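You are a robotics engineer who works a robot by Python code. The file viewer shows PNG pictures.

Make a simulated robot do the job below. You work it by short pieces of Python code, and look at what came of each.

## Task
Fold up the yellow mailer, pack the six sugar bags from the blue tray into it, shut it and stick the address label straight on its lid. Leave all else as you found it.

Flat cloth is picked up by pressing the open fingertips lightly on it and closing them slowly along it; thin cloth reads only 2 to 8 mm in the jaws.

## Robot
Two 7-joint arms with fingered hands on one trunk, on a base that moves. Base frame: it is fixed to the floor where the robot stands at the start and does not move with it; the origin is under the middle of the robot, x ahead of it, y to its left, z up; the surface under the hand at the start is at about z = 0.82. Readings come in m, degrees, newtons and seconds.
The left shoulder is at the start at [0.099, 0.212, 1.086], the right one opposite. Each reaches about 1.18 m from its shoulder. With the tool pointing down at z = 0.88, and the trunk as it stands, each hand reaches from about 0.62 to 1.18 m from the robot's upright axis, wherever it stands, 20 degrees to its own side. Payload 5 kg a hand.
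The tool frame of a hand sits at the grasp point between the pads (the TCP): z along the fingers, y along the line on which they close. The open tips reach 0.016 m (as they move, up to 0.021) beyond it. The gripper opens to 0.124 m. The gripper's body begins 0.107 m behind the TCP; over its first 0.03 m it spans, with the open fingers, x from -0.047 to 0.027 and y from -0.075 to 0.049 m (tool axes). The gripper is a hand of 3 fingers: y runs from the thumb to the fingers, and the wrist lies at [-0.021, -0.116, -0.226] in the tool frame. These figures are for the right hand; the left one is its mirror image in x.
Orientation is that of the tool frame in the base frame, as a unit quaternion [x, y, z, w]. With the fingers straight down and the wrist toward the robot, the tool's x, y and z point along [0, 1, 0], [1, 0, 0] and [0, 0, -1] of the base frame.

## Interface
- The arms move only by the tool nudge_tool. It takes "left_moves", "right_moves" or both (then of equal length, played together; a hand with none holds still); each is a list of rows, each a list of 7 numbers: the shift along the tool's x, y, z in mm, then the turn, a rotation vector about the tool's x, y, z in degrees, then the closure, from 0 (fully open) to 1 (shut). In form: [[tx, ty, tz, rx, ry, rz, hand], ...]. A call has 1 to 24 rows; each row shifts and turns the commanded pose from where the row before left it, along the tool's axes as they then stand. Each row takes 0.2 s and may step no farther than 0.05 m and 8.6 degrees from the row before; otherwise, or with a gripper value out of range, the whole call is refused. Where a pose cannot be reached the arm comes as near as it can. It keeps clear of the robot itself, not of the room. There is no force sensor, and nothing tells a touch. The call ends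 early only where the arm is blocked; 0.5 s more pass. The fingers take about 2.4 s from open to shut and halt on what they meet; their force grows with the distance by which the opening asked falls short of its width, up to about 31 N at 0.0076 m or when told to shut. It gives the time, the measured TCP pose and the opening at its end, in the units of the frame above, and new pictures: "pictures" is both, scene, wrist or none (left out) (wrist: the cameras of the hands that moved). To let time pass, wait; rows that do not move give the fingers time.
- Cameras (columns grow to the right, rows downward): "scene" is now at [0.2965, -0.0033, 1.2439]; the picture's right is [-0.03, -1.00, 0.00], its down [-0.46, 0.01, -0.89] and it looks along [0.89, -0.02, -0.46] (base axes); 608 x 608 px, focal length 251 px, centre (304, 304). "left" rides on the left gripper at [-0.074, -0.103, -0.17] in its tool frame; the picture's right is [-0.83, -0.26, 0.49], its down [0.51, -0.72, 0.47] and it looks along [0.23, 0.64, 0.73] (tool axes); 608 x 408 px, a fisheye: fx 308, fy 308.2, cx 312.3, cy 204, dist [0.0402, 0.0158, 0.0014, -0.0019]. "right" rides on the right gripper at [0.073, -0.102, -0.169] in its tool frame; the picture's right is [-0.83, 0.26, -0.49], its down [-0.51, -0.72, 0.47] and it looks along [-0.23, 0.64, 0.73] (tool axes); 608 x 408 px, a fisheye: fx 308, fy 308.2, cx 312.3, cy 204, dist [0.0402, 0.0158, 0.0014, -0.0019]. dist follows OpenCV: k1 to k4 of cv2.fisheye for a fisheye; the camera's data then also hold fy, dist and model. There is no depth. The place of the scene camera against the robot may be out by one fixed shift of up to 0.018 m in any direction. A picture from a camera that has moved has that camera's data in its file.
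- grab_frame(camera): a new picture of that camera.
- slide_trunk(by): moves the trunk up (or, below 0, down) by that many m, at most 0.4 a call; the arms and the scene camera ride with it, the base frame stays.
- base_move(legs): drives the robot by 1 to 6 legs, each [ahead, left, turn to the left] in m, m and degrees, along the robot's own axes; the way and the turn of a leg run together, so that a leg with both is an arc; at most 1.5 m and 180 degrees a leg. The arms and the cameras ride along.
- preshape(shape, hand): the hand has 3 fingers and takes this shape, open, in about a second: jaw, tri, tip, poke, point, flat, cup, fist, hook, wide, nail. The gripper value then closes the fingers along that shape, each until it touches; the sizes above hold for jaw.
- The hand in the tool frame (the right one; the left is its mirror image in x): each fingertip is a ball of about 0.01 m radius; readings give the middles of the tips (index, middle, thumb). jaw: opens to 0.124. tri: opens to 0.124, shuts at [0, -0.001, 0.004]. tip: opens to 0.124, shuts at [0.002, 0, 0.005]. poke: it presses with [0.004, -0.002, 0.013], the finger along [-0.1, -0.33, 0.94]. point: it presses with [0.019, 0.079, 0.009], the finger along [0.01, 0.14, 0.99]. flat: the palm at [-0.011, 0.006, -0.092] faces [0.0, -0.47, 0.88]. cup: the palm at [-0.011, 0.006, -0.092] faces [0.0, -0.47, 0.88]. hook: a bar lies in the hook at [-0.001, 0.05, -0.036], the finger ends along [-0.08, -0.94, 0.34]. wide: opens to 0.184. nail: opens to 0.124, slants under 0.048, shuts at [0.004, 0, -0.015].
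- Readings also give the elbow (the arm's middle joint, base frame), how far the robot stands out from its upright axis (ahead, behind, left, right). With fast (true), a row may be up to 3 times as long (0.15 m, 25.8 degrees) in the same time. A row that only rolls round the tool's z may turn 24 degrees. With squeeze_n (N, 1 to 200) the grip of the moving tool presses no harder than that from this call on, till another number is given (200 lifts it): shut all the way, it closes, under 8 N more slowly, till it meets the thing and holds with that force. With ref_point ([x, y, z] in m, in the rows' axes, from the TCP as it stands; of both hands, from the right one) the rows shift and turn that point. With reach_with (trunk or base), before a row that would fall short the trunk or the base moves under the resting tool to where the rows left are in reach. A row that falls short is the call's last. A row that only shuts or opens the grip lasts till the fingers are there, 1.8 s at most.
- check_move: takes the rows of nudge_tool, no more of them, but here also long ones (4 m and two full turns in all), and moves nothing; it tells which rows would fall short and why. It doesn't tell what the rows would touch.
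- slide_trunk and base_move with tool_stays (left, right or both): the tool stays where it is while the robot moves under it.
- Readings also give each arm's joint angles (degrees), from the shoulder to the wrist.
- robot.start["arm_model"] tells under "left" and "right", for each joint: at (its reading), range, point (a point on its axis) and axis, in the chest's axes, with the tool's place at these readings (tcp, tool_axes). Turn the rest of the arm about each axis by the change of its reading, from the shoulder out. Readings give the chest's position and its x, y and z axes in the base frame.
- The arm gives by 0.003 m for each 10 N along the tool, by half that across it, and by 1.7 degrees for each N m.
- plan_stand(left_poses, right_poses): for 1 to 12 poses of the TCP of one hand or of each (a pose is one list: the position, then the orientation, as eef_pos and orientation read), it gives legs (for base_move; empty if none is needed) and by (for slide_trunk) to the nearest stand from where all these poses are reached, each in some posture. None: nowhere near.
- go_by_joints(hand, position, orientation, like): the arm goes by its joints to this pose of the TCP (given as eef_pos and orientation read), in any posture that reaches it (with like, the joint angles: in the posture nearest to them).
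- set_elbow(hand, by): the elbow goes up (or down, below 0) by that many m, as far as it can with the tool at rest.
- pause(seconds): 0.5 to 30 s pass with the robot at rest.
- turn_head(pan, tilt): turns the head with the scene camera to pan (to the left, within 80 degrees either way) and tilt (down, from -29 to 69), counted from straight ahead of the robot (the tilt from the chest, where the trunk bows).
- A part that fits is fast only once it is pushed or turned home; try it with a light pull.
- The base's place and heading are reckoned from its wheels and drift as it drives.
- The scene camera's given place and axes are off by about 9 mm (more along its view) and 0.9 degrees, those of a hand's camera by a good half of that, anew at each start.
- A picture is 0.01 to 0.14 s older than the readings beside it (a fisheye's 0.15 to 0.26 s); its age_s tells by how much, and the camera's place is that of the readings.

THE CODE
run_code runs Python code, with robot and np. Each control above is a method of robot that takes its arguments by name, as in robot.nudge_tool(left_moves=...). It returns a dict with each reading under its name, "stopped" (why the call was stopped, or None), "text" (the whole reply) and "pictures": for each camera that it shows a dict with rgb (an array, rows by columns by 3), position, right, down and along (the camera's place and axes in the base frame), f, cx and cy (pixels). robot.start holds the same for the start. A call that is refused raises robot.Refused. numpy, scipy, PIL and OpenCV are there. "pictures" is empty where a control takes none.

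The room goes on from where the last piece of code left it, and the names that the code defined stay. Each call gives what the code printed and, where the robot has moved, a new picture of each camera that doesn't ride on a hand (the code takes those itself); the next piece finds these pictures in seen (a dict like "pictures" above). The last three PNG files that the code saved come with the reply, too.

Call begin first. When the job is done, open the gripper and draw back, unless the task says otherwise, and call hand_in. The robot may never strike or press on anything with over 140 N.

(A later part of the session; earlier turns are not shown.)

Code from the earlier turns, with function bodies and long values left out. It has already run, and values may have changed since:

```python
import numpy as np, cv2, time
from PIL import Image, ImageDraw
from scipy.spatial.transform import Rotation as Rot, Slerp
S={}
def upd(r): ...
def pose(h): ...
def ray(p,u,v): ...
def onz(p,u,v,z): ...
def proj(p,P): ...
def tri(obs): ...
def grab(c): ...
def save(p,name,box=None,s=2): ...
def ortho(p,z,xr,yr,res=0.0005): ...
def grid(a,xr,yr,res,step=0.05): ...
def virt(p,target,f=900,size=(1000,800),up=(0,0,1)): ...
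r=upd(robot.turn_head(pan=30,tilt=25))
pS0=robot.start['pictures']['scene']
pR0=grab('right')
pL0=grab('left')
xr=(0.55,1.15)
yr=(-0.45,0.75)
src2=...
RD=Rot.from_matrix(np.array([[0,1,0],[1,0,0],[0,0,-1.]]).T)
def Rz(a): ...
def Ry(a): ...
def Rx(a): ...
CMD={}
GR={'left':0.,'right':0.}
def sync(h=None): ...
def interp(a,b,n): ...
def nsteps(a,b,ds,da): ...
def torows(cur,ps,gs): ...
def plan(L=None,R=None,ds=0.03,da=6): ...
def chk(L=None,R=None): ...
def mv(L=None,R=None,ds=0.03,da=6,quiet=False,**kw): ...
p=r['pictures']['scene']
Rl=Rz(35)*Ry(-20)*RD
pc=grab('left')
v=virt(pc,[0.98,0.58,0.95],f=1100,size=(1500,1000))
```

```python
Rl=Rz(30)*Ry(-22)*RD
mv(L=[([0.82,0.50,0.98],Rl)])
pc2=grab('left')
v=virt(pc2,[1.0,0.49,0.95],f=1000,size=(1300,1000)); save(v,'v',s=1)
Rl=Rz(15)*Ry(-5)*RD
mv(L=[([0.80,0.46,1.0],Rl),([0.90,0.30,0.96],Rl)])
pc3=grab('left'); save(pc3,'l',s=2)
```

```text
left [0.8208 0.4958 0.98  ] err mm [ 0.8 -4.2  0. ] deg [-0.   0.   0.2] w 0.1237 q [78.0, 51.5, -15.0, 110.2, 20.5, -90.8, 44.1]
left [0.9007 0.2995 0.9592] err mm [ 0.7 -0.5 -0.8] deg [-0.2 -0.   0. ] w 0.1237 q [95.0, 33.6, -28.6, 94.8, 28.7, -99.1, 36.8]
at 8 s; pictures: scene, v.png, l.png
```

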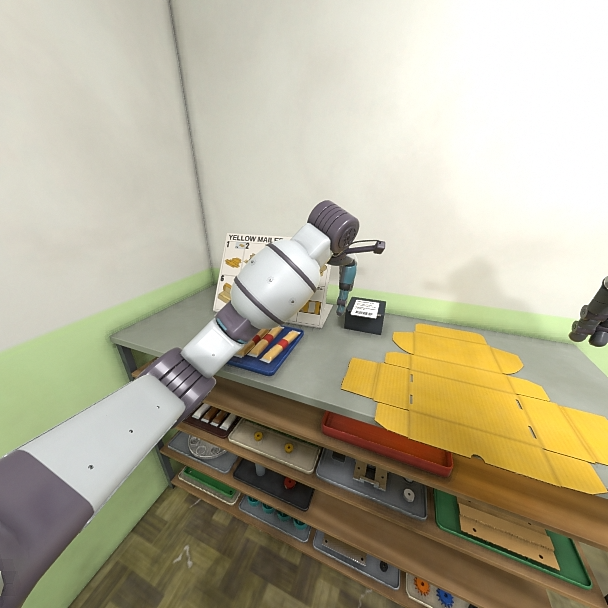

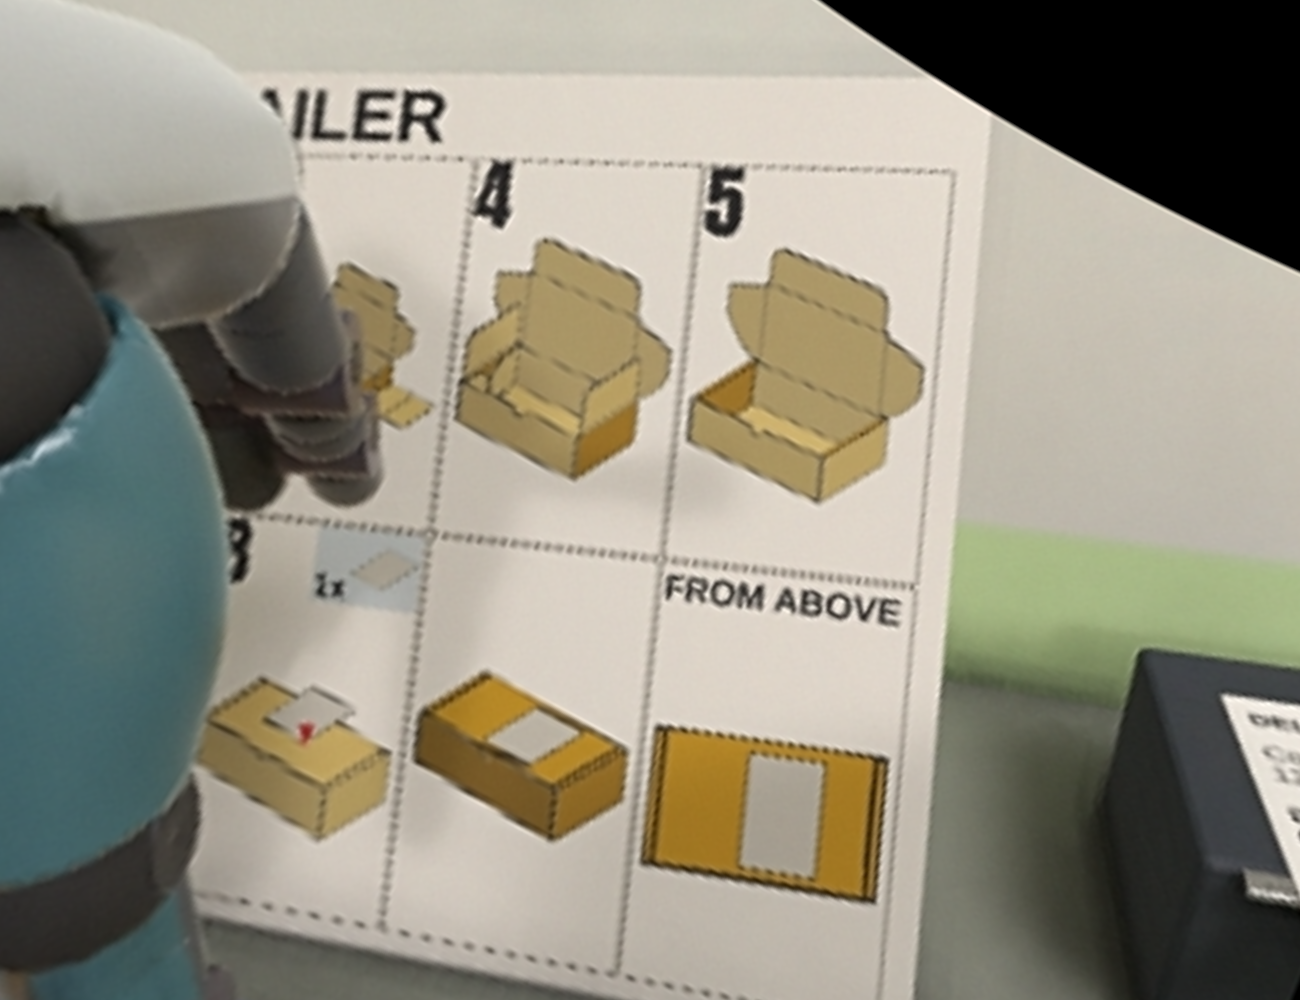

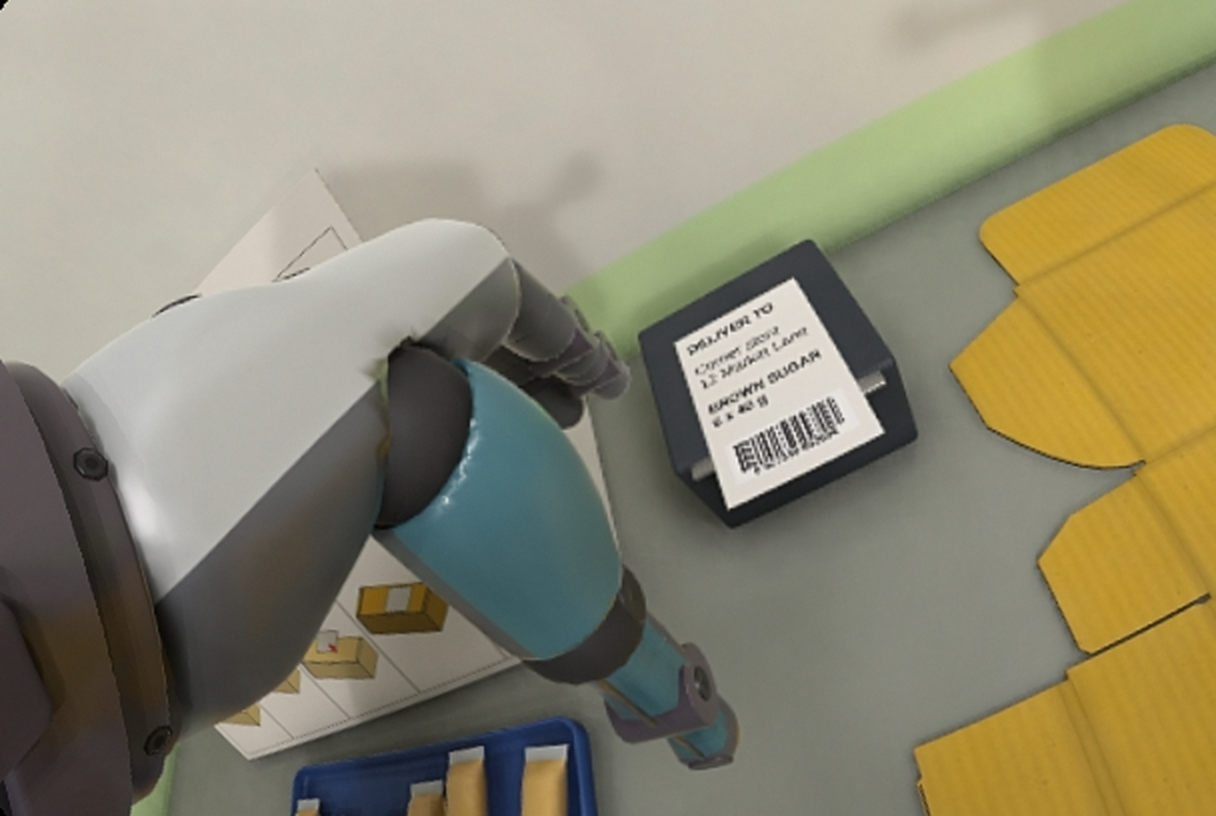

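```python
mv(L=[([0.82,0.25,1.02],RD)])
ims=[]
for pan,tilt in [(-75,35),(75,35),(0,60)]:
    r=upd(robot.turn_head(pan=pan,tilt=tilt)); ims.append(r['pictures']['scene']['rgb'])
Image.fromarray(np.hstack(ims)).save('around.png')
r=upd(robot.turn_head(pan=0,tilt=35))
src3=r'''
AM=robot.start['arm_model']
def chest():
    return np.array(S['chest position']), np.array(S['chest axes']).T
def fk(h,q,ch=None,full=False):
    m=AM[h]; cp,cR=ch if ch is not None else chest()
    Rm=np.eye(3); t=np.zeros(3); pts=[]; axs=[]
    for i in range(7):
        a=np.array(m['axis'][i]); a=a/np.linalg.norm(a); p=np.array(m['point'][i])
        pts.append(cp+cR@(Rm@p+t)); axs.append(cR@Rm@a)
        Ri=Rot.from_rotvec(a*np.radians(q[i]-m['at'][i])).as_matrix()
        t=t+Rm@(p-Ri@p); Rm=Rm@Ri
    P=cp+cR@(Rm@np.array(m['tcp'])+t); Rt=cR@Rm@np.array(m['tool_axes']).T
    if full: return P,Rt,np.array(pts),np.array(axs)
    return P,Rt
def ik(h,P,R,q0,ch=None,it=60,marg=2):
    q=np.array(q0,float); rg=np.array(AM[h]['range']); Rm=R.as_matrix()
    for k in range(it):
        p,Rt,pts,axs=fk(h,q,ch,True)
        e=np.r_[P-p,0.3*Rot.from_matrix(Rm@Rt.T).as_rotvec()]
        if np.linalg.norm(e)<2e-4: break
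        J=np.vstack([np.cross(axs,p-pts).T,0.3*axs.T])
        w=np.ones(7)
        for _ in range(3):
            Jw=J*w; dq=w*(Jw.T@np.linalg.solve(Jw@Jw.T+1e-4*np.eye(6),e))
            bad=((q>=rg[:,1]-marg-1e-6)&(dq>0))|((q<=rg[:,0]+marg+1e-6)&(dq<0))
            if not (bad&(w>0)).any(): break
            w[bad]=0
        dq=np.degrees(dq); m=np.abs(dq).max()
        if m>15: dq*=15/m
        q=np.clip(q+dq,rg[:,0]+marg,rg[:,1]-marg)
    return q,np.linalg.norm(e)
'''
open('/workdir/h3.py','w').write(src3); exec(src3)
for h in ['left','right']:
    P,Rt,pts,axs=fk(h,S[h+'_joint angles'],full=True); print(P,S[h+'_eef_pos'],pts,S[h+'_elbow'])
```

```text
left [0.8182 0.2491 1.0191] err mm [-1.8 -0.9 -0.9] deg [0.2 0.  0.1] w 0.1237 q [99.6, 37.0, -29.9, 103.3, 45.8, -106.4, 33.3]
[0.8188 0.2491 1.0195] [0.8204, 0.2487, 1.0197] [[0.0982 0.1273 1.0874]
 [0.0982 0.2111 1.0874]
 [0.201  0.2973 1.0364]
 [0.4643 0.484  0.9404]
 [0.5617 0.4277 1.0332]
 [0.7041 0.2703 1.2455]
 [0.737  0.2704 1.2015]] [0.4648, 0.4875, 0.9401]
[ 0.7151 -0.1496  1.0413] [0.7159, -0.1492, 1.041] [[ 0.0982 -0.1286  1.0874]
 [ 0.0982 -0.2123  1.0874]
 [ 0.2063 -0.2967  1.0451]
 [ 0.4809 -0.4757  0.9679]
 [ 0.5421 -0.3851  1.0642]
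 [ 0.5991 -0.1707  1.2668]
 [ 0.6323 -0.1708  1.2228]] [0.4821, -0.4763, 0.9673]
at 17 s; pictures: scene, around.png
```

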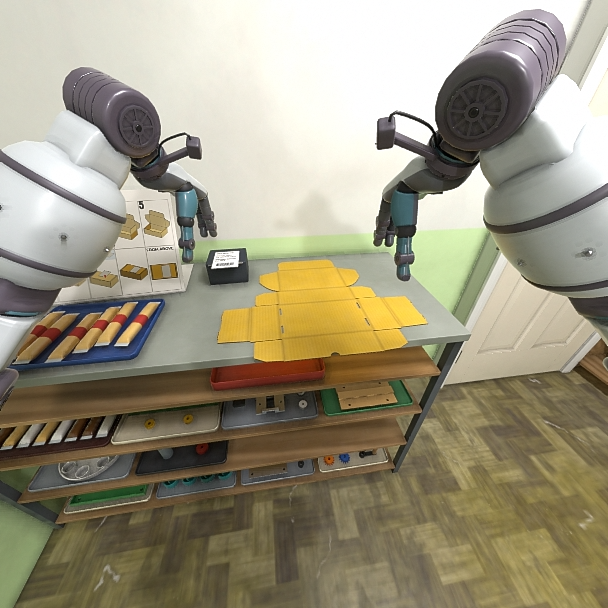

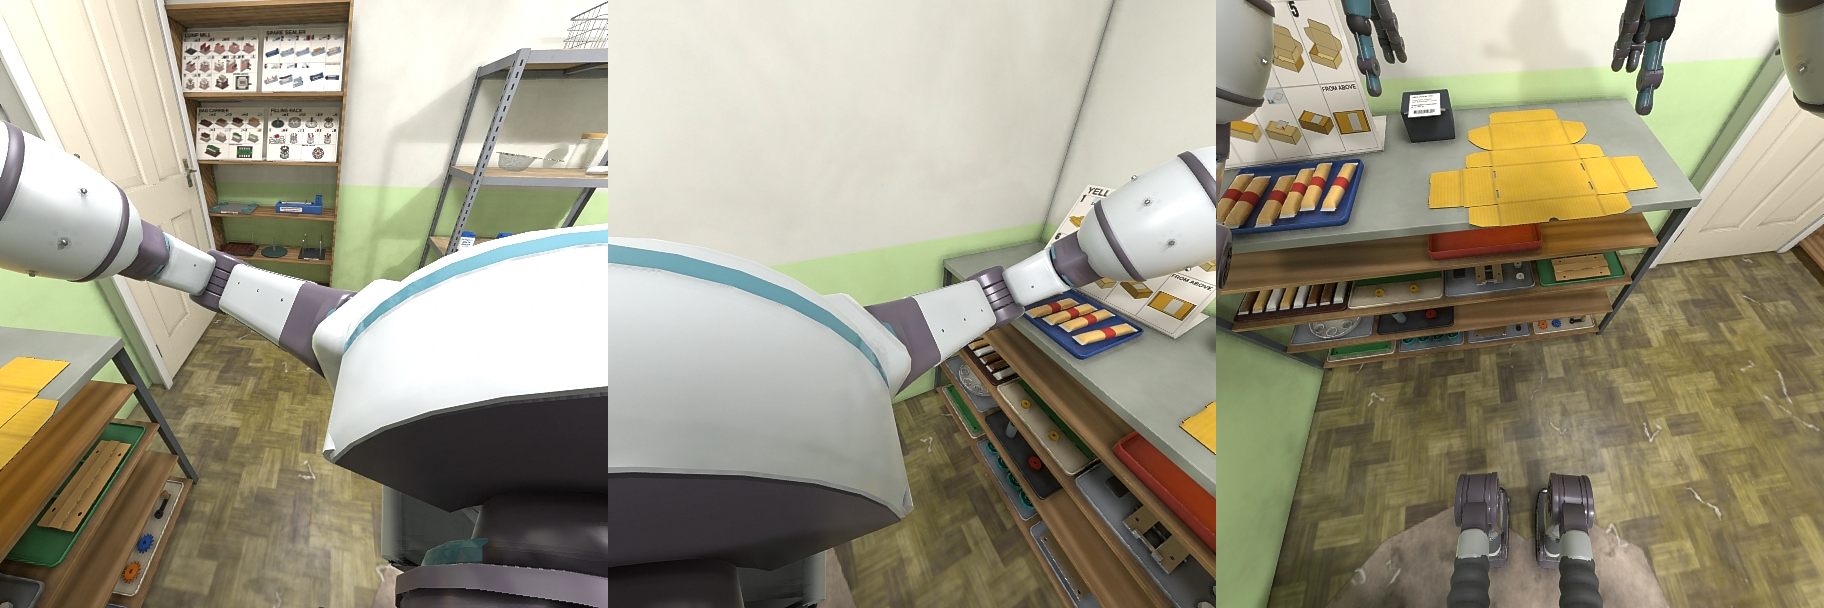

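```python
r=upd(robot.base_move(legs=[[-0.02,-0.165,0],[0,0,8.4]]))
print(r['text'])
r=upd(robot.slide_trunk(by=0.15)); print(r['text'])
sync()
```

```text
clock: 20.1
left_eef_pos: [0.7557, 0.1964, 1.0201]
left_orientation: [0.654, 0.756, -0.002, 0.0]
left_width: 0.1237
left_shape: jaw
left_fingertips: [[-0.0093, 0.0708, 0.0041], [0.0162, 0.0723, 0.0047], [0.0001, -0.0724, 0.002]]
left_joint angles: [99.7, 36.9, -29.8, 103.1, 45.9, -106.4, 33.3]
left_elbow: [0.373, 0.3791, 0.9412]
right_eef_pos: [0.7099, -0.2129, 1.041]
right_orientation: [0.656, 0.755, 0.0, 0.0]
right_width: 0.1237
right_shape: jaw
right_fingertips: [[0.0095, 0.0713, 0.0042], [-0.0167, 0.0721, 0.0053], [0.0002, -0.0716, 0.002]]
right_joint angles: [104.7, 36.0, -37.6, 118.3, 52.2, -115.1, 52.0]
right_elbow: [0.5231, -0.5711, 0.9692]
trunk travel left (down, up): [-0.276, 0.287]
robot x, y, heading: [-0.0221, -0.1691, 8.3]
stands out: [0.915, 0.297, 0.579, 0.569]
chest position: [0.0605, -0.1547, 1.0999]
chest axes: [[0.7996, 0.1155, -0.5893], [-0.142, 0.9899, 0.0013], [0.5835, 0.0826, 0.8079]]
head pan, tilt: [0.1, 35.0]
clock: 22.5
left_eef_pos: [0.7554, 0.1975, 1.1686]
left_orientation: [0.654, 0.756, -0.004, 0.0]
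left_width: 0.1237
left_shape: jaw
left_fingertips: [[-0.0093, 0.0708, 0.0041], [0.0162, 0.0723, 0.0047], [0.0001, -0.0724, 0.002]]
left_joint angles: [90.6, 30.7, -24.4, 98.6, 39.4, -108.8, 27.1]
left_elbow: [0.3734, 0.3391, 1.0666]
right_eef_pos: [0.7102, -0.2104, 1.1901]
right_orientation: [0.655, 0.756, -0.002, -0.001]
right_width: 0.1237
right_shape: jaw
right_fingertips: [[0.0095, 0.0713, 0.0042], [-0.0167, 0.0721, 0.0053], [0.0002, -0.0716, 0.002]]
right_joint angles: [96.2, 33.4, -36.1, 114.3, 49.5, -115.2, 48.2]
right_elbow: [0.5057, -0.5496, 1.1063]
trunk travel left (down, up): [-0.426, 0.137]
robot x, y, heading: [-0.0221, -0.1688, 8.3]
stands out: [0.916, 0.261, 0.536, 0.55]
chest position: [0.0353, -0.1574, 1.2401]
chest axes: [[0.8748, 0.1263, -0.4678], [-0.1429, 0.9897, -0.0001], [0.463, 0.0669, 0.8838]]
head pan, tilt: [0.1, 35.0]
at 23 s; pictures: scene
```

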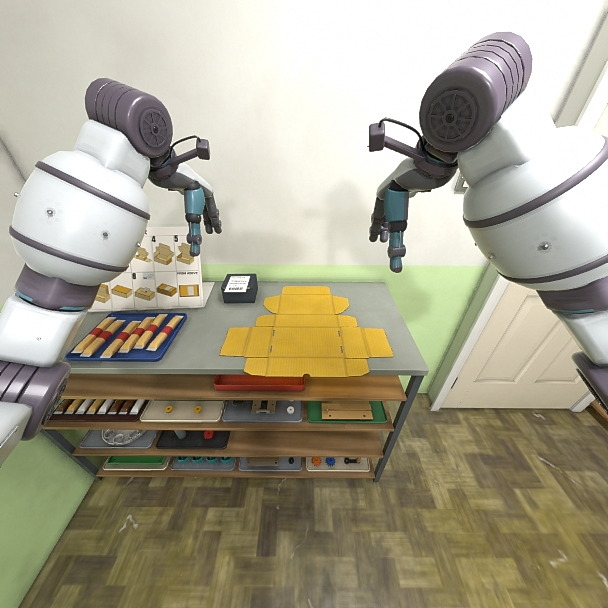

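```python
src4=r'''
WO=np.array([0.806,-0.043,0.82]); WR=Rz(8.3)
def toW(p): return WR.inv().apply(np.array(p,float)-WO)
def fromW(p): return WR.apply(np.array(p,float))+WO
def camW(p):
    if p.get('W'): return p
    q=dict(p); q['position']=toW(p['position'])
    for k in ('right','down','along'): q[k]=WR.inv().apply(np.array(p[k],float))
    q['W']=True; return q
def pose(h): return toW(S[h+'_eef_pos']), WR.inv()*Rot.from_quat(S[h+'_orientation'])
def chest(): return toW(S['chest position']), WR.inv().as_matrix()@np.array(S['chest axes']).T
def tips(h):
    p,r=pose(h); return p+r.apply(np.array(S[h+'_fingertips']))
def grab(c):
    r=robot.grab_frame(camera=c); upd(r); p=camW(r['pictures'][c]); p['cam']=c
    p['hands']={h:(pose(h),np.array(S[h+'_fingertips'])) for h in ('left','right')}; return p
'''
open('/workdir/h4.py','w').write(src4); exec(src4); sync()
print(chest())
chH=chest()
chL=(toW([0.0605,-0.1547,1.0999]), WR.inv().as_matrix()@np.array([[0.7996, 0.1155, -0.5893], [-0.142, 0.9899, 0.0013], [0.5835, 0.0826, 0.8079]]).T)
q0=[100,36,-37,110,50,-105,50]
for nm,ch in (('high',chH),('low',chL)):
  for P in ([-0.1,-0.05,0.02],[0.08,-0.05,0.03]):
    print(nm,P)
    for yaw in (-45,0,30,60,90,120):
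        s=''
        for pitch in (20,0,-20,-40,-60,-80):
            q,e=ik('right',np.array(P),Rz(yaw)*Ry(pitch)*RD,q0,ch)
            el=fk('right',q,ch,True)[2][3]
            s+=' %s(el z %.2f)'%('ok' if e<1e-3 else '--',el[2])
        print(yaw,s)
```

```text
(array([-0.7791, -0.0019,  0.4201]), array([[ 0.8839,  0.0015,  0.4678],
       [-0.0013,  1.    , -0.0006],
       [-0.4678, -0.0001,  0.8838]]))
high [-0.1, -0.05, 0.02]
-45  ok(el z 0.15) ok(el z 0.20) ok(el z 0.33) ok(el z 0.03) ok(el z 0.03) ok(el z 0.03)
0  ok(el z 0.15) ok(el z 0.13) ok(el z 0.10) ok(el z 0.07) ok(el z 0.03) ok(el z 0.01)
30  ok(el z 0.17) ok(el z 0.14) ok(el z 0.11) ok(el z 0.07) ok(el z -0.01) ok(el z -0.07)
60  ok(el z 0.18) ok(el z 0.15) ok(el z 0.13) ok(el z 0.14) ok(el z 0.21) ok(el z 0.08)
90  ok(el z 0.19) ok(el z 0.16) ok(el z 0.12) ok(el z 0.08) ok(el z 0.04) ok(el z 0.01)
120  ok(el z 0.20) ok(el z 0.18) ok(el z 0.15) ok(el z 0.13) ok(el z 0.12) --(el z 0.14)
high [0.08, -0.05, 0.03]
-45  ok(el z 0.21) ok(el z 0.19) ok(el z 0.17) ok(el z 0.15) ok(el z 0.13) ok(el z 0.11)
0  ok(el z 0.23) ok(el z 0.18) ok(el z 0.14) ok(el z 0.09) ok(el z 0.04) ok(el z 0.02)
30  ok(el z 0.24) ok(el z 0.19) ok(el z 0.15) ok(el z 0.11) ok(el z 0.03) ok(el z -0.02)
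60  ok(el z 0.26) ok(el z 0.20) ok(el z 0.16) ok(el z 0.12) ok(el z 0.27) ok(el z 0.15)
90  ok(el z 0.27) ok(el z 0.24) ok(el z 0.21) ok(el z 0.21) --(el z 0.24) --(el z 0.21)
120  ok(el z 0.29) --(el z 0.34) --(el z 0.33) --(el z 0.30) --(el z 0.22) --(el z 0.17)
low [-0.1, -0.05, 0.02]
-45  ok(el z 0.16) ok(el z 0.23) ok(el z 0.33) ok(el z 0.42) ok(el z -0.10) ok(el z -0.08)
0  ok(el z 0.06) ok(el z 0.04) ok(el z 0.01) ok(el z -0.03) ok(el z -0.07) ok(el z -0.10)
30  ok(el z 0.07) ok(el z 0.04) ok(el z 0.00) ok(el z -0.04) ok(el z -0.10) ok(el z -0.19)
60  ok(el z 0.09) ok(el z 0.05) ok(el z 0.01) ok(el z 0.00) ok(el z 0.15) ok(el z 0.01)
90  ok(el z 0.10) ok(el z 0.06) ok(el z 0.01) ok(el z -0.04) ok(el z -0.09) ok(el z -0.13)
120  ok(el z 0.11) ok(el z 0.07) ok(el z 0.04) ok(el z -0.00) ok(el z -0.04) ok(el z -0.07)
low [0.08, -0.05, 0.03]
-45  ok(el z 0.12) ok(el z 0.10) ok(el z 0.09) ok(el z 0.07) ok(el z 0.05) ok(el z 0.03)
0  ok(el z 0.13) ok(el z 0.09) ok(el z 0.04) ok(el z -0.00) ok(el z -0.06) ok(el z -0.10)
30  ok(el z 0.14) ok(el z 0.09) ok(el z 0.04) ok(el z -0.01) ok(el z -0.07) ok(el z -0.15)
60  ok(el z 0.16) ok(el z 0.10) ok(el z 0.05) ok(el z 0.00) ok(el z -0.06) ok(el z 0.09)
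90  ok(el z 0.17) ok(el z 0.13) ok(el z 0.09) ok(el z 0.05) ok(el z 0.02) ok(el z 0.01)
120  ok(el z 0.19) ok(el z 0.19) --(el z 0.21) --(el z 0.16) --(el z 0.18) --(el z 0.12)
at 23 s; pictures: none, as the robot has not moved
```

```python
ps=grab('scene'); print(ps['position'],ps['along'])
print(pose('left')[0],pose('right')[0])
Rs=Rz(90)*Ry(-45)*RD
chk(L=[([-0.05,0.35,0.30],RD)],R=[([-0.25,0.04,0.46],Rs)])
```

```text
[-0.5829 -0.0026  0.5633] [ 0.8189 -0.0004 -0.574 ]
[-0.0154  0.2453  0.3486] [-0.119  -0.1518  0.3701]
every row is in reach
left fingertips at the last pose, as now bent (base frame): [[0.777, 0.297, 1.118], [0.775, 0.322, 1.117], [0.635, 0.285, 1.12]]
right fingertips at the last pose, as now bent (base frame): [[0.535, 0.01, 1.328], [0.559, 0.015, 1.328], [0.559, -0.09, 1.228]]
at 23 s; pictures: scene
```

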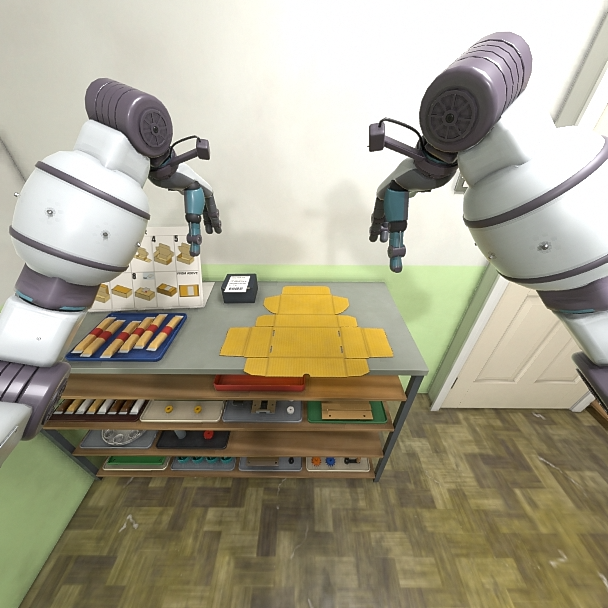

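```python
mv(L=[([-0.05,0.38,0.32],RD)],R=[([-0.29,0.04,0.52],Rs)])
upd(robot.turn_head(pan=0,tilt=10))
def handview(p,h,x=0.0,yr=(-0.2,0.16),zr=(-0.28,0.04),res=0.0006):
    (P,R),tp=p['hands'][h]
    ys=np.arange(yr[0],yr[1],res); zs=np.arange(zr[0],zr[1],res)
    Z,Y=np.meshgrid(zs,ys,indexing='ij'); Q=np.stack([np.full_like(Y,x),Y,Z],-1)
    uv=proj(p,P+Q@R.as_matrix().T).astype(np.float32)
    im=Image.fromarray(cv2.remap(p['rgb'],uv[...,0],uv[...,1],cv2.INTER_CUBIC)); d=ImageDraw.Draw(im)
    for y in np.arange(-0.2,0.2,0.02):
        for z in np.arange(-0.3,0.05,0.02):
            c,r=(y-yr[0])/res,(z-zr[0])/res; d.line([(c-2,r),(c+2,r)],fill=(255,0,0)); d.line([(c,r-2),(c,r+2)],fill=(255,0,0))
        d.text(((y-yr[0])/res-8,0),'%d'%round(y*1000),fill=(255,0,0))
    for z in np.arange(-0.3,0.05,0.02): d.text((0,(z-zr[0])/res-5),'%d'%round(z*1000),fill=(255,0,0))
    for t in tp:
        c,r=(t[1]-yr[0])/res,(t[2]-zr[0])/res; k=0.01/res; d.ellipse([c-k,r-k,c+k,r+k],outline=(0,255,0))
    return im
p=grab('scene'); save(p,'s',s=2); handview(p,'right').save('hv.png')
```

```text
left [-0.0494  0.3772  0.3196] err mm [ 0.6 -2.8 -0.4] deg [ 0.1 -0.2 -0. ] w 0.1237 q [83.9, 46.6, -21.5, 101.4, 50.2, -100.2, 23.2]
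right [-0.2912  0.038   0.5199] err mm [-1.2 -2.  -0.1] deg [-0.1 -0.5 -0.1] w 0.1237 q [87.3, 25.2, -20.3, 119.6, 102.9, -69.2, -9.0]
at 28 s; pictures: scene, s.png, hv.png
```

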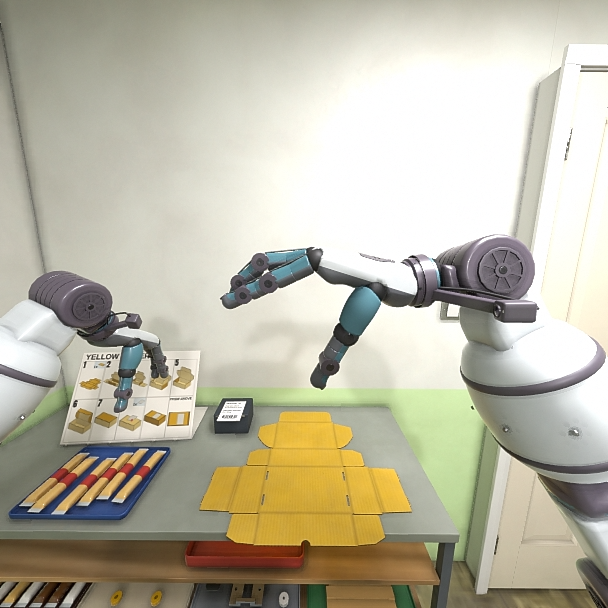

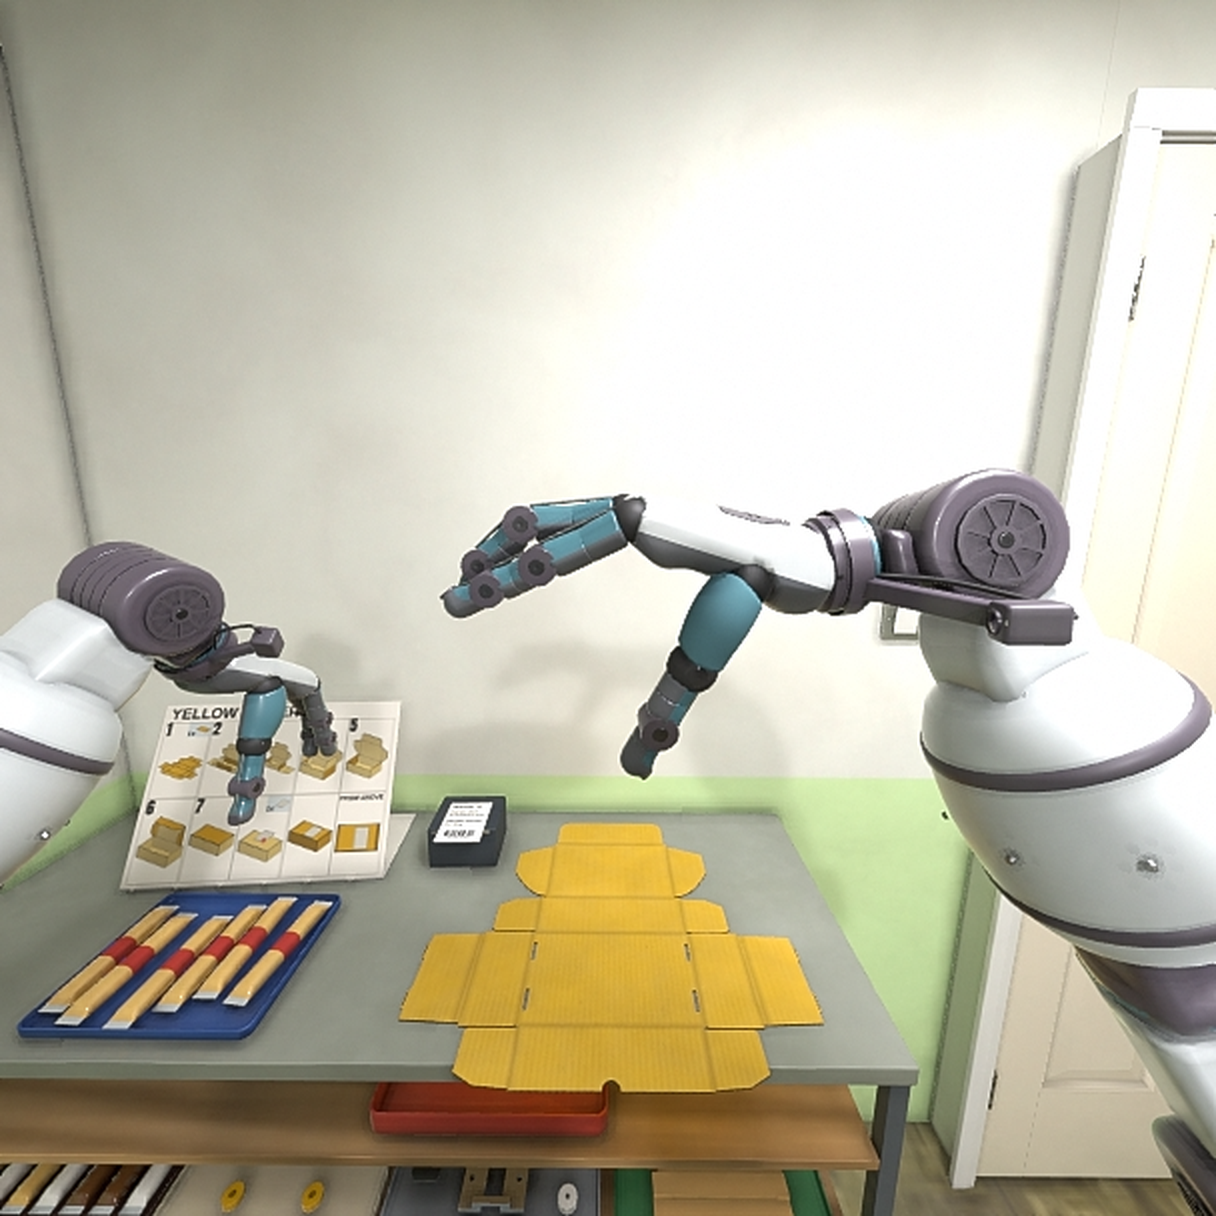

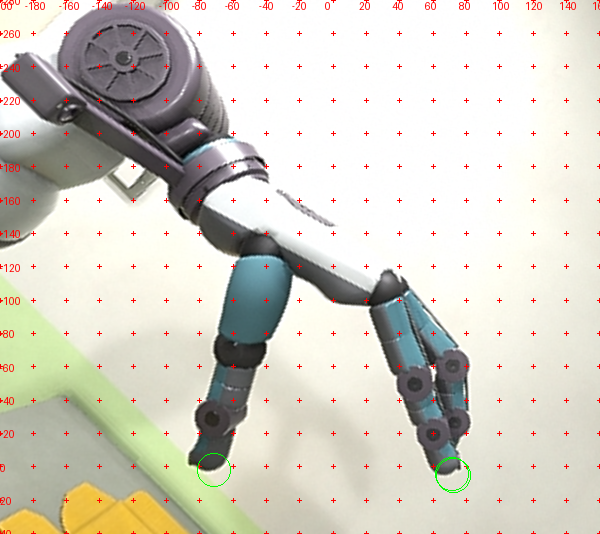

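```python
def shape(h,s):
    r=upd(robot.preshape(shape=s,hand=h)); GR[h]=0.; return r
def grip(h,g,**kw):
    r=upd(robot.nudge_tool(**{h+'_moves':[[0,0,0,0,0,0,float(g)]]},**kw)); GR[h]=g; return r
ims=[]; TIPS={}; calib_scene=[]
for s,gs in [('jaw',[0.5,1]),('tip',[0,0.6,1]),('nail',[0.6,0.8,1]),('poke',[0,1]),('point',[0,1]),('flat',[0]),('hook',[0]),('wide',[0])]:
    shape('right',s)
    for g in gs:
        grip('right',g)
        if g>0: grip('right',g)
        p=grab('scene'); calib_scene.append((s,g,p))
        TIPS[(s,g)]=np.array(S['right_fingertips']); print(s,g,S['right_width'],S['right_fingertips'])
        im=handview(p,'right',yr=(-0.125,0.145),zr=(-0.16,0.03),res=0.0006); ImageDraw.Draw(im).text((200,20),f'{s} {g}',fill=(0,0,255)); ims.append(np.array(im))
    if gs[-1]>0: grip('right',0)
while len(ims)%4: ims.append(ims[0]*0)
Image.fromarray(np.vstack([np.hstack(ims[i:i+4]) for i in range(0,len(ims),4)])).save('hv.png')
```

```text
jaw 0.5 0.0602 [[0.0083, 0.041, 0.0053], [-0.0152, 0.0396, 0.0051], [-0.0003, -0.042, 0.0036]]
jaw 1 0.0003 [[0.0079, 0.0064, 0.0061], [-0.0144, 0.0027, 0.0027], [-0.0011, -0.0035, 0.0023]]
tip 0 0.1135 [[-0.0008, 0.066, 0.0046], [-0.0127, -0.0041, -0.0568], [0.0005, -0.0717, 0.0017]]
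tip 0.6 0.0509 [[0.0005, 0.0343, 0.0048], [-0.0135, -0.0043, -0.0561], [-0.0002, -0.0351, 0.0044]]
tip 1 0.0 [[0.0037, 0.0045, 0.0046], [-0.0131, -0.0041, -0.059], [-0.0012, -0.0083, 0.0034]]
nail 0.6 0.05 [[0.0032, 0.0351, -0.0128], [-0.0126, -0.005, -0.0568], [0.0023, -0.0349, -0.0152]]
nail 0.8 0.0241 [[0.0051, 0.0225, -0.0153], [-0.0125, -0.0053, -0.0571], [0.002, -0.0229, -0.016]]
nail 1 0.0002 [[0.0072, 0.0048, -0.0144], [-0.0127, -0.0055, -0.0685], [0.002, -0.0087, -0.0177]]
poke 0 0.0001 [[0.0069, -0.0117, -0.0012], [-0.0136, -0.0044, -0.0565], [0.0223, 0.0064, -0.0434]]
poke 1 0.0001 [[0.0069, -0.0117, -0.0012], [-0.0136, -0.0044, -0.0565], [0.0219, 0.006, -0.044]]
point 0 0.1191 [[0.019, 0.0772, -0.0001], [-0.0152, -0.0085, -0.07], [0.0236, 0.0369, -0.0329]]
point 1 0.1191 [[0.019, 0.0772, -0.0001], [-0.0152, -0.0085, -0.07], [0.0236, 0.0369, -0.0329]]
flat 0 0.0 [[0.0166, 0.1191, -0.0303], [-0.0146, 0.1303, -0.0244], [0.0511, 0.0693, -0.0573]]
hook 0 0.0404 [[0.0117, 0.0421, -0.0196], [-0.0155, 0.0459, -0.0124], [0.0622, 0.0584, -0.0512]]
wide 0 0.1839 [[0.0079, 0.1012, -0.0192], [-0.0164, 0.1019, -0.0186], [0.0, -0.1026, -0.0182]]
at 84 s; pictures: scene, hv.png
```

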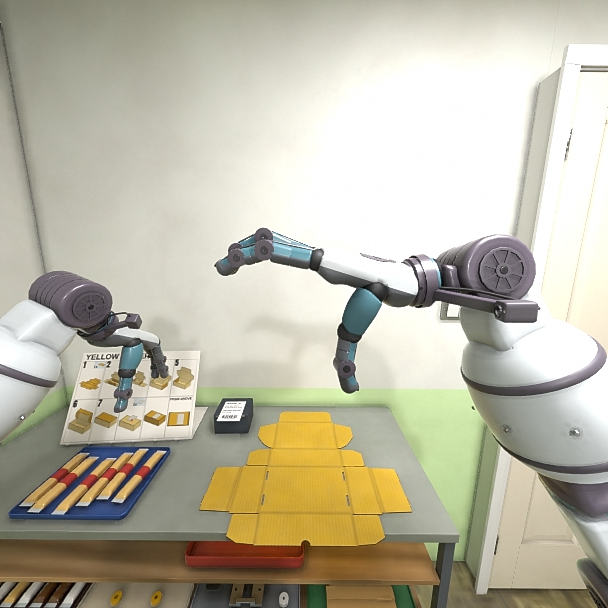

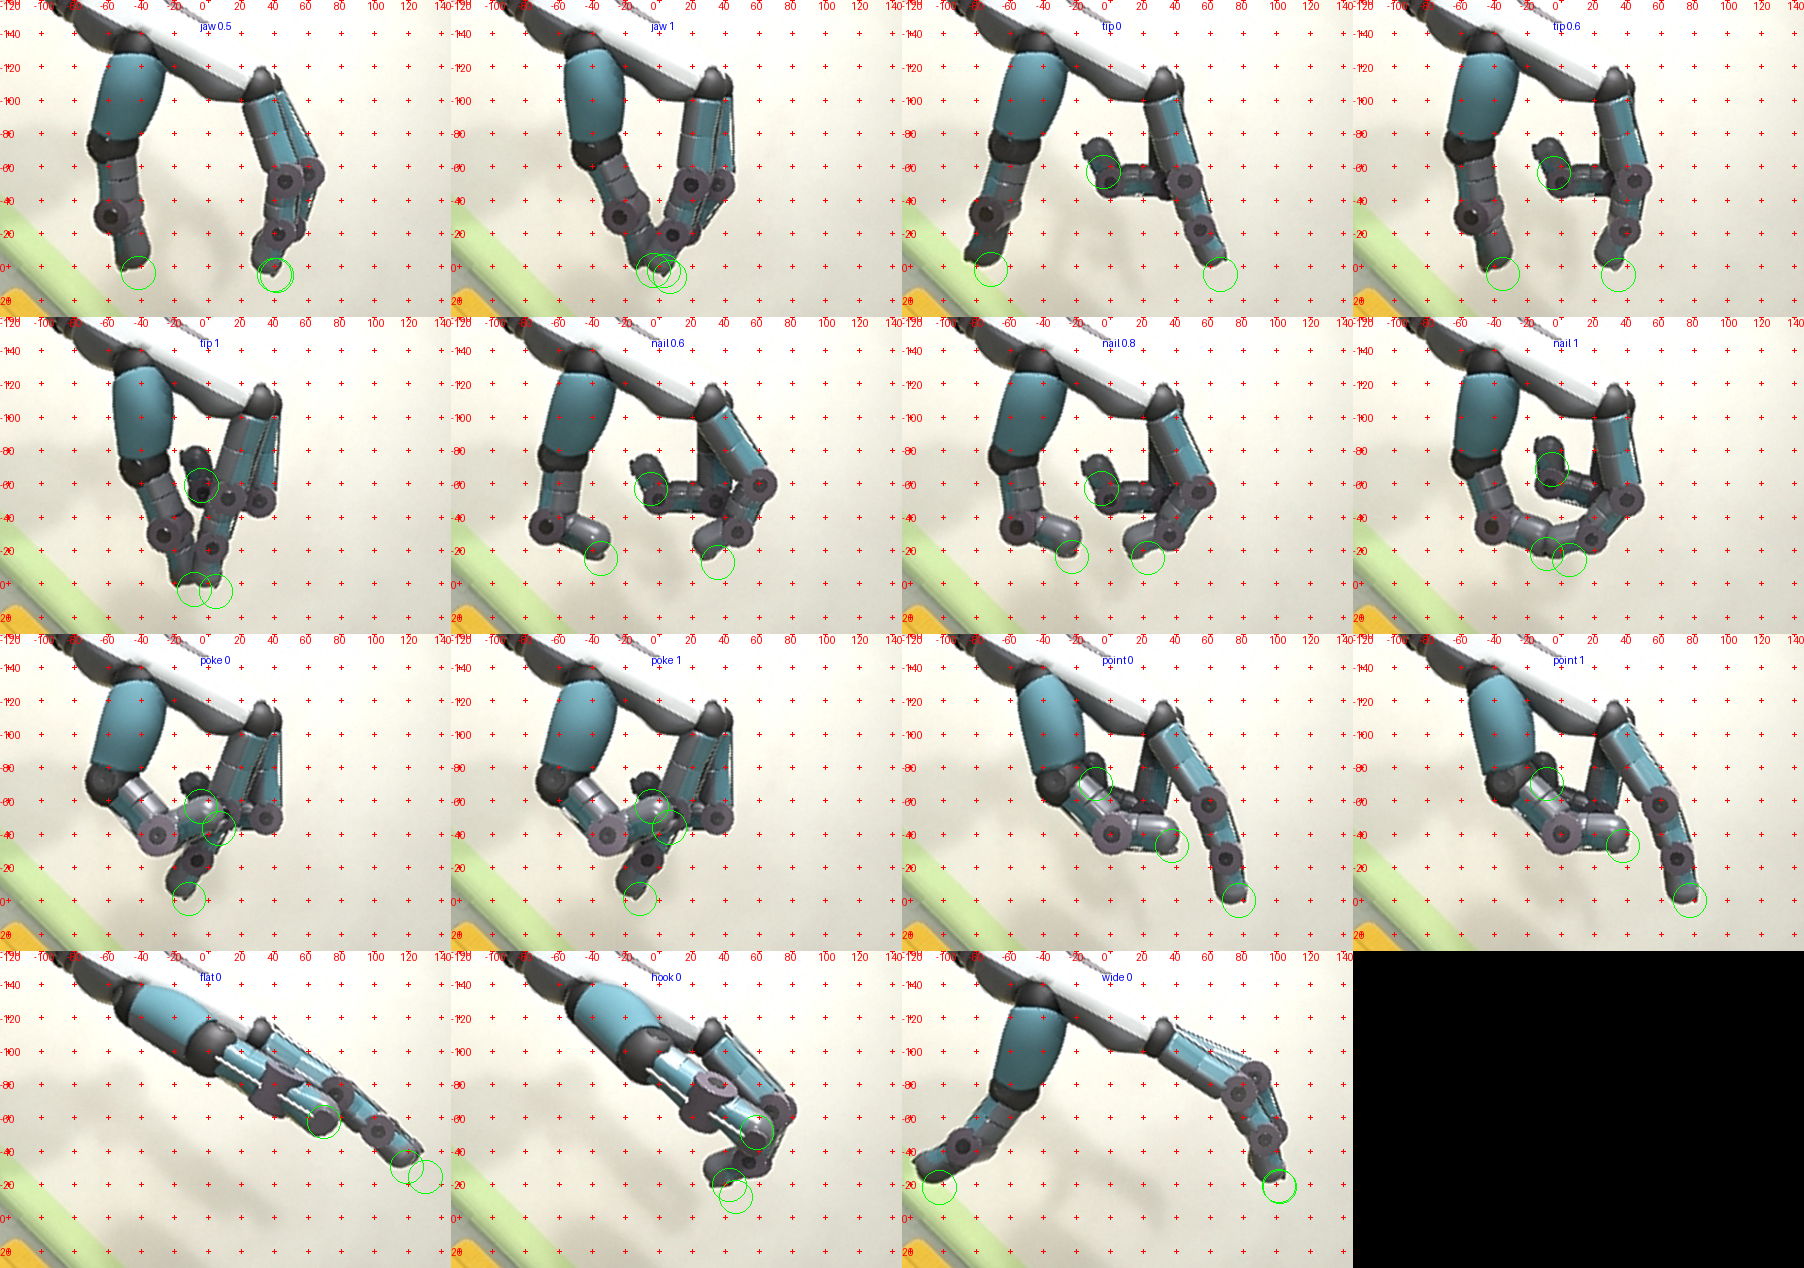

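```python
shape('right','jaw')
upd(robot.turn_head(pan=0,tilt=35))
def M(p): return [p[0],-p[1],p[2]]
def ori(h,yaw=0,pitch=0,roll=0):
    s=1 if h=='right' else -1
    return Rz(s*yaw)*Ry(pitch)*Rx(s*roll)*RD
def pos(h,p): return np.array(p if h=='right' else M(p),float)
views=[]
VW=[([-0.05,-0.15,0.2],(0,0,0)),([0.02,-0.10,0.10],(0,10,0)),([0.05,-0.08,0.12],(45,0,0)),([0.10,-0.02,0.15],(80,10,0)),([-0.02,-0.12,0.08],(-20,-15,0))]
for h in ['right','left']:
    for P,o in VW:
        mv(**{h[0].upper():[(pos(h,P),ori(h,*o))]},quiet=True); upd(robot.pause(seconds=0.7))
        print(h,(pose(h)[0]-CMD[h][0])*1000,S[h+'_joint angles'])
        views.append(grab(h))
    mv(**{h[0].upper():[(pos(h,[-0.05,-0.15,0.2]),ori(h)),(pos(h,[-0.08,-0.33,0.25]),ori(h))]})
upd(robot.pause(seconds=0.7))
views.append(grab('scene'))
Image.fromarray(np.vstack([np.hstack([views[i]['rgb'],views[i+5]['rgb']]) for i in range(5)])).save('views.png')
```

```text
right [-0.0491 -2.5732  0.7   ] [85.4, 36.5, -44.6, 108.4, 40.3, -95.9, 46.4]
right [ 3.0406 -3.9145  1.    ] [86.8, 25.9, -49.7, 86.9, 39.8, -90.9, 41.3]
right [-0.1213 -1.3524  2.    ] [88.1, 27.2, -47.5, 80.6, 62.2, -73.3, -7.4]
right [ 0.0923 -1.1707  1.8   ] [103.2, 9.7, -51.6, 45.8, 75.0, -86.5, -51.6]
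right [ 0.6733 -2.0889  1.9   ] [72.9, 28.5, -49.5, 106.9, 4.3, -93.6, 64.9]
right [-0.0816 -0.3304  0.2511] err mm [-1.6 -0.4  1.1] deg [ 0.1 -0.2  0.2] w 0.1164 q [77.8, 49.8, -27.0, 110.4, 50.3, -94.8, 32.7]
left [ 0.8874 -1.0502  4.7   ] [80.1, 31.4, -35.9, 108.3, 34.4, -100.4, 40.4]
left [ 1.5933 -0.4747  3.3   ] [81.9, 21.8, -40.8, 87.3, 33.2, -95.0, 36.0]
left [ 1.3153 -1.1821  0.7   ] [84.0, 23.7, -39.2, 80.4, 56.7, -77.9, -10.5]
left [0.1026 0.4639 0.    ] [101.3, 8.1, -44.9, 45.0, 68.8, -89.0, -53.0]
left [ 0.7534 -0.4696  1.5   ] [67.1, 23.7, -41.1, 106.9, -1.3, -93.6, 57.4]
left [-0.0788  0.3279  0.2526] err mm [ 1.2 -2.1  2.6] deg [ 0.1 -0.1 -0.2] w 0.1237 q [73.4, 42.0, -16.9, 109.9, 43.7, -101.7, 26.0]
at 133 s; pictures: scene
```

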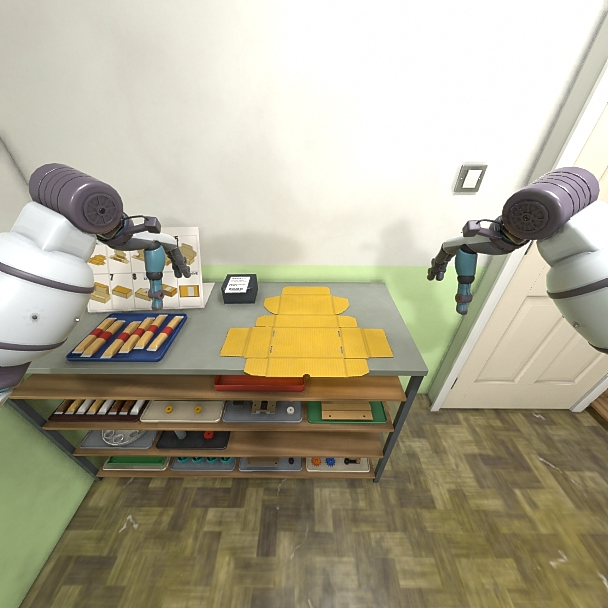

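```python
xr=(-0.16,0.36); yr=(-0.29,0.29); res=0.001
O=[np.array(grid(ortho(p,0.002,xr,yr,res),xr,yr,res)) for p in views]
O.append(O[0]*0)
Image.fromarray(np.vstack([np.hstack(O[0:3]),np.hstack(O[3:6])])).save('a.png')
Image.fromarray(np.vstack([np.hstack(O[6:9]),np.hstack(O[9:12])])).save('b.png')
print(S['right_fingertips'],S['right_shape'])
```

```text
[[0.0082, 0.0712, 0.0034], [-0.0156, 0.0714, 0.0049], [0.0004, -0.073, 0.0017]] jaw
at 133 s; pictures: a.png, b.png
```

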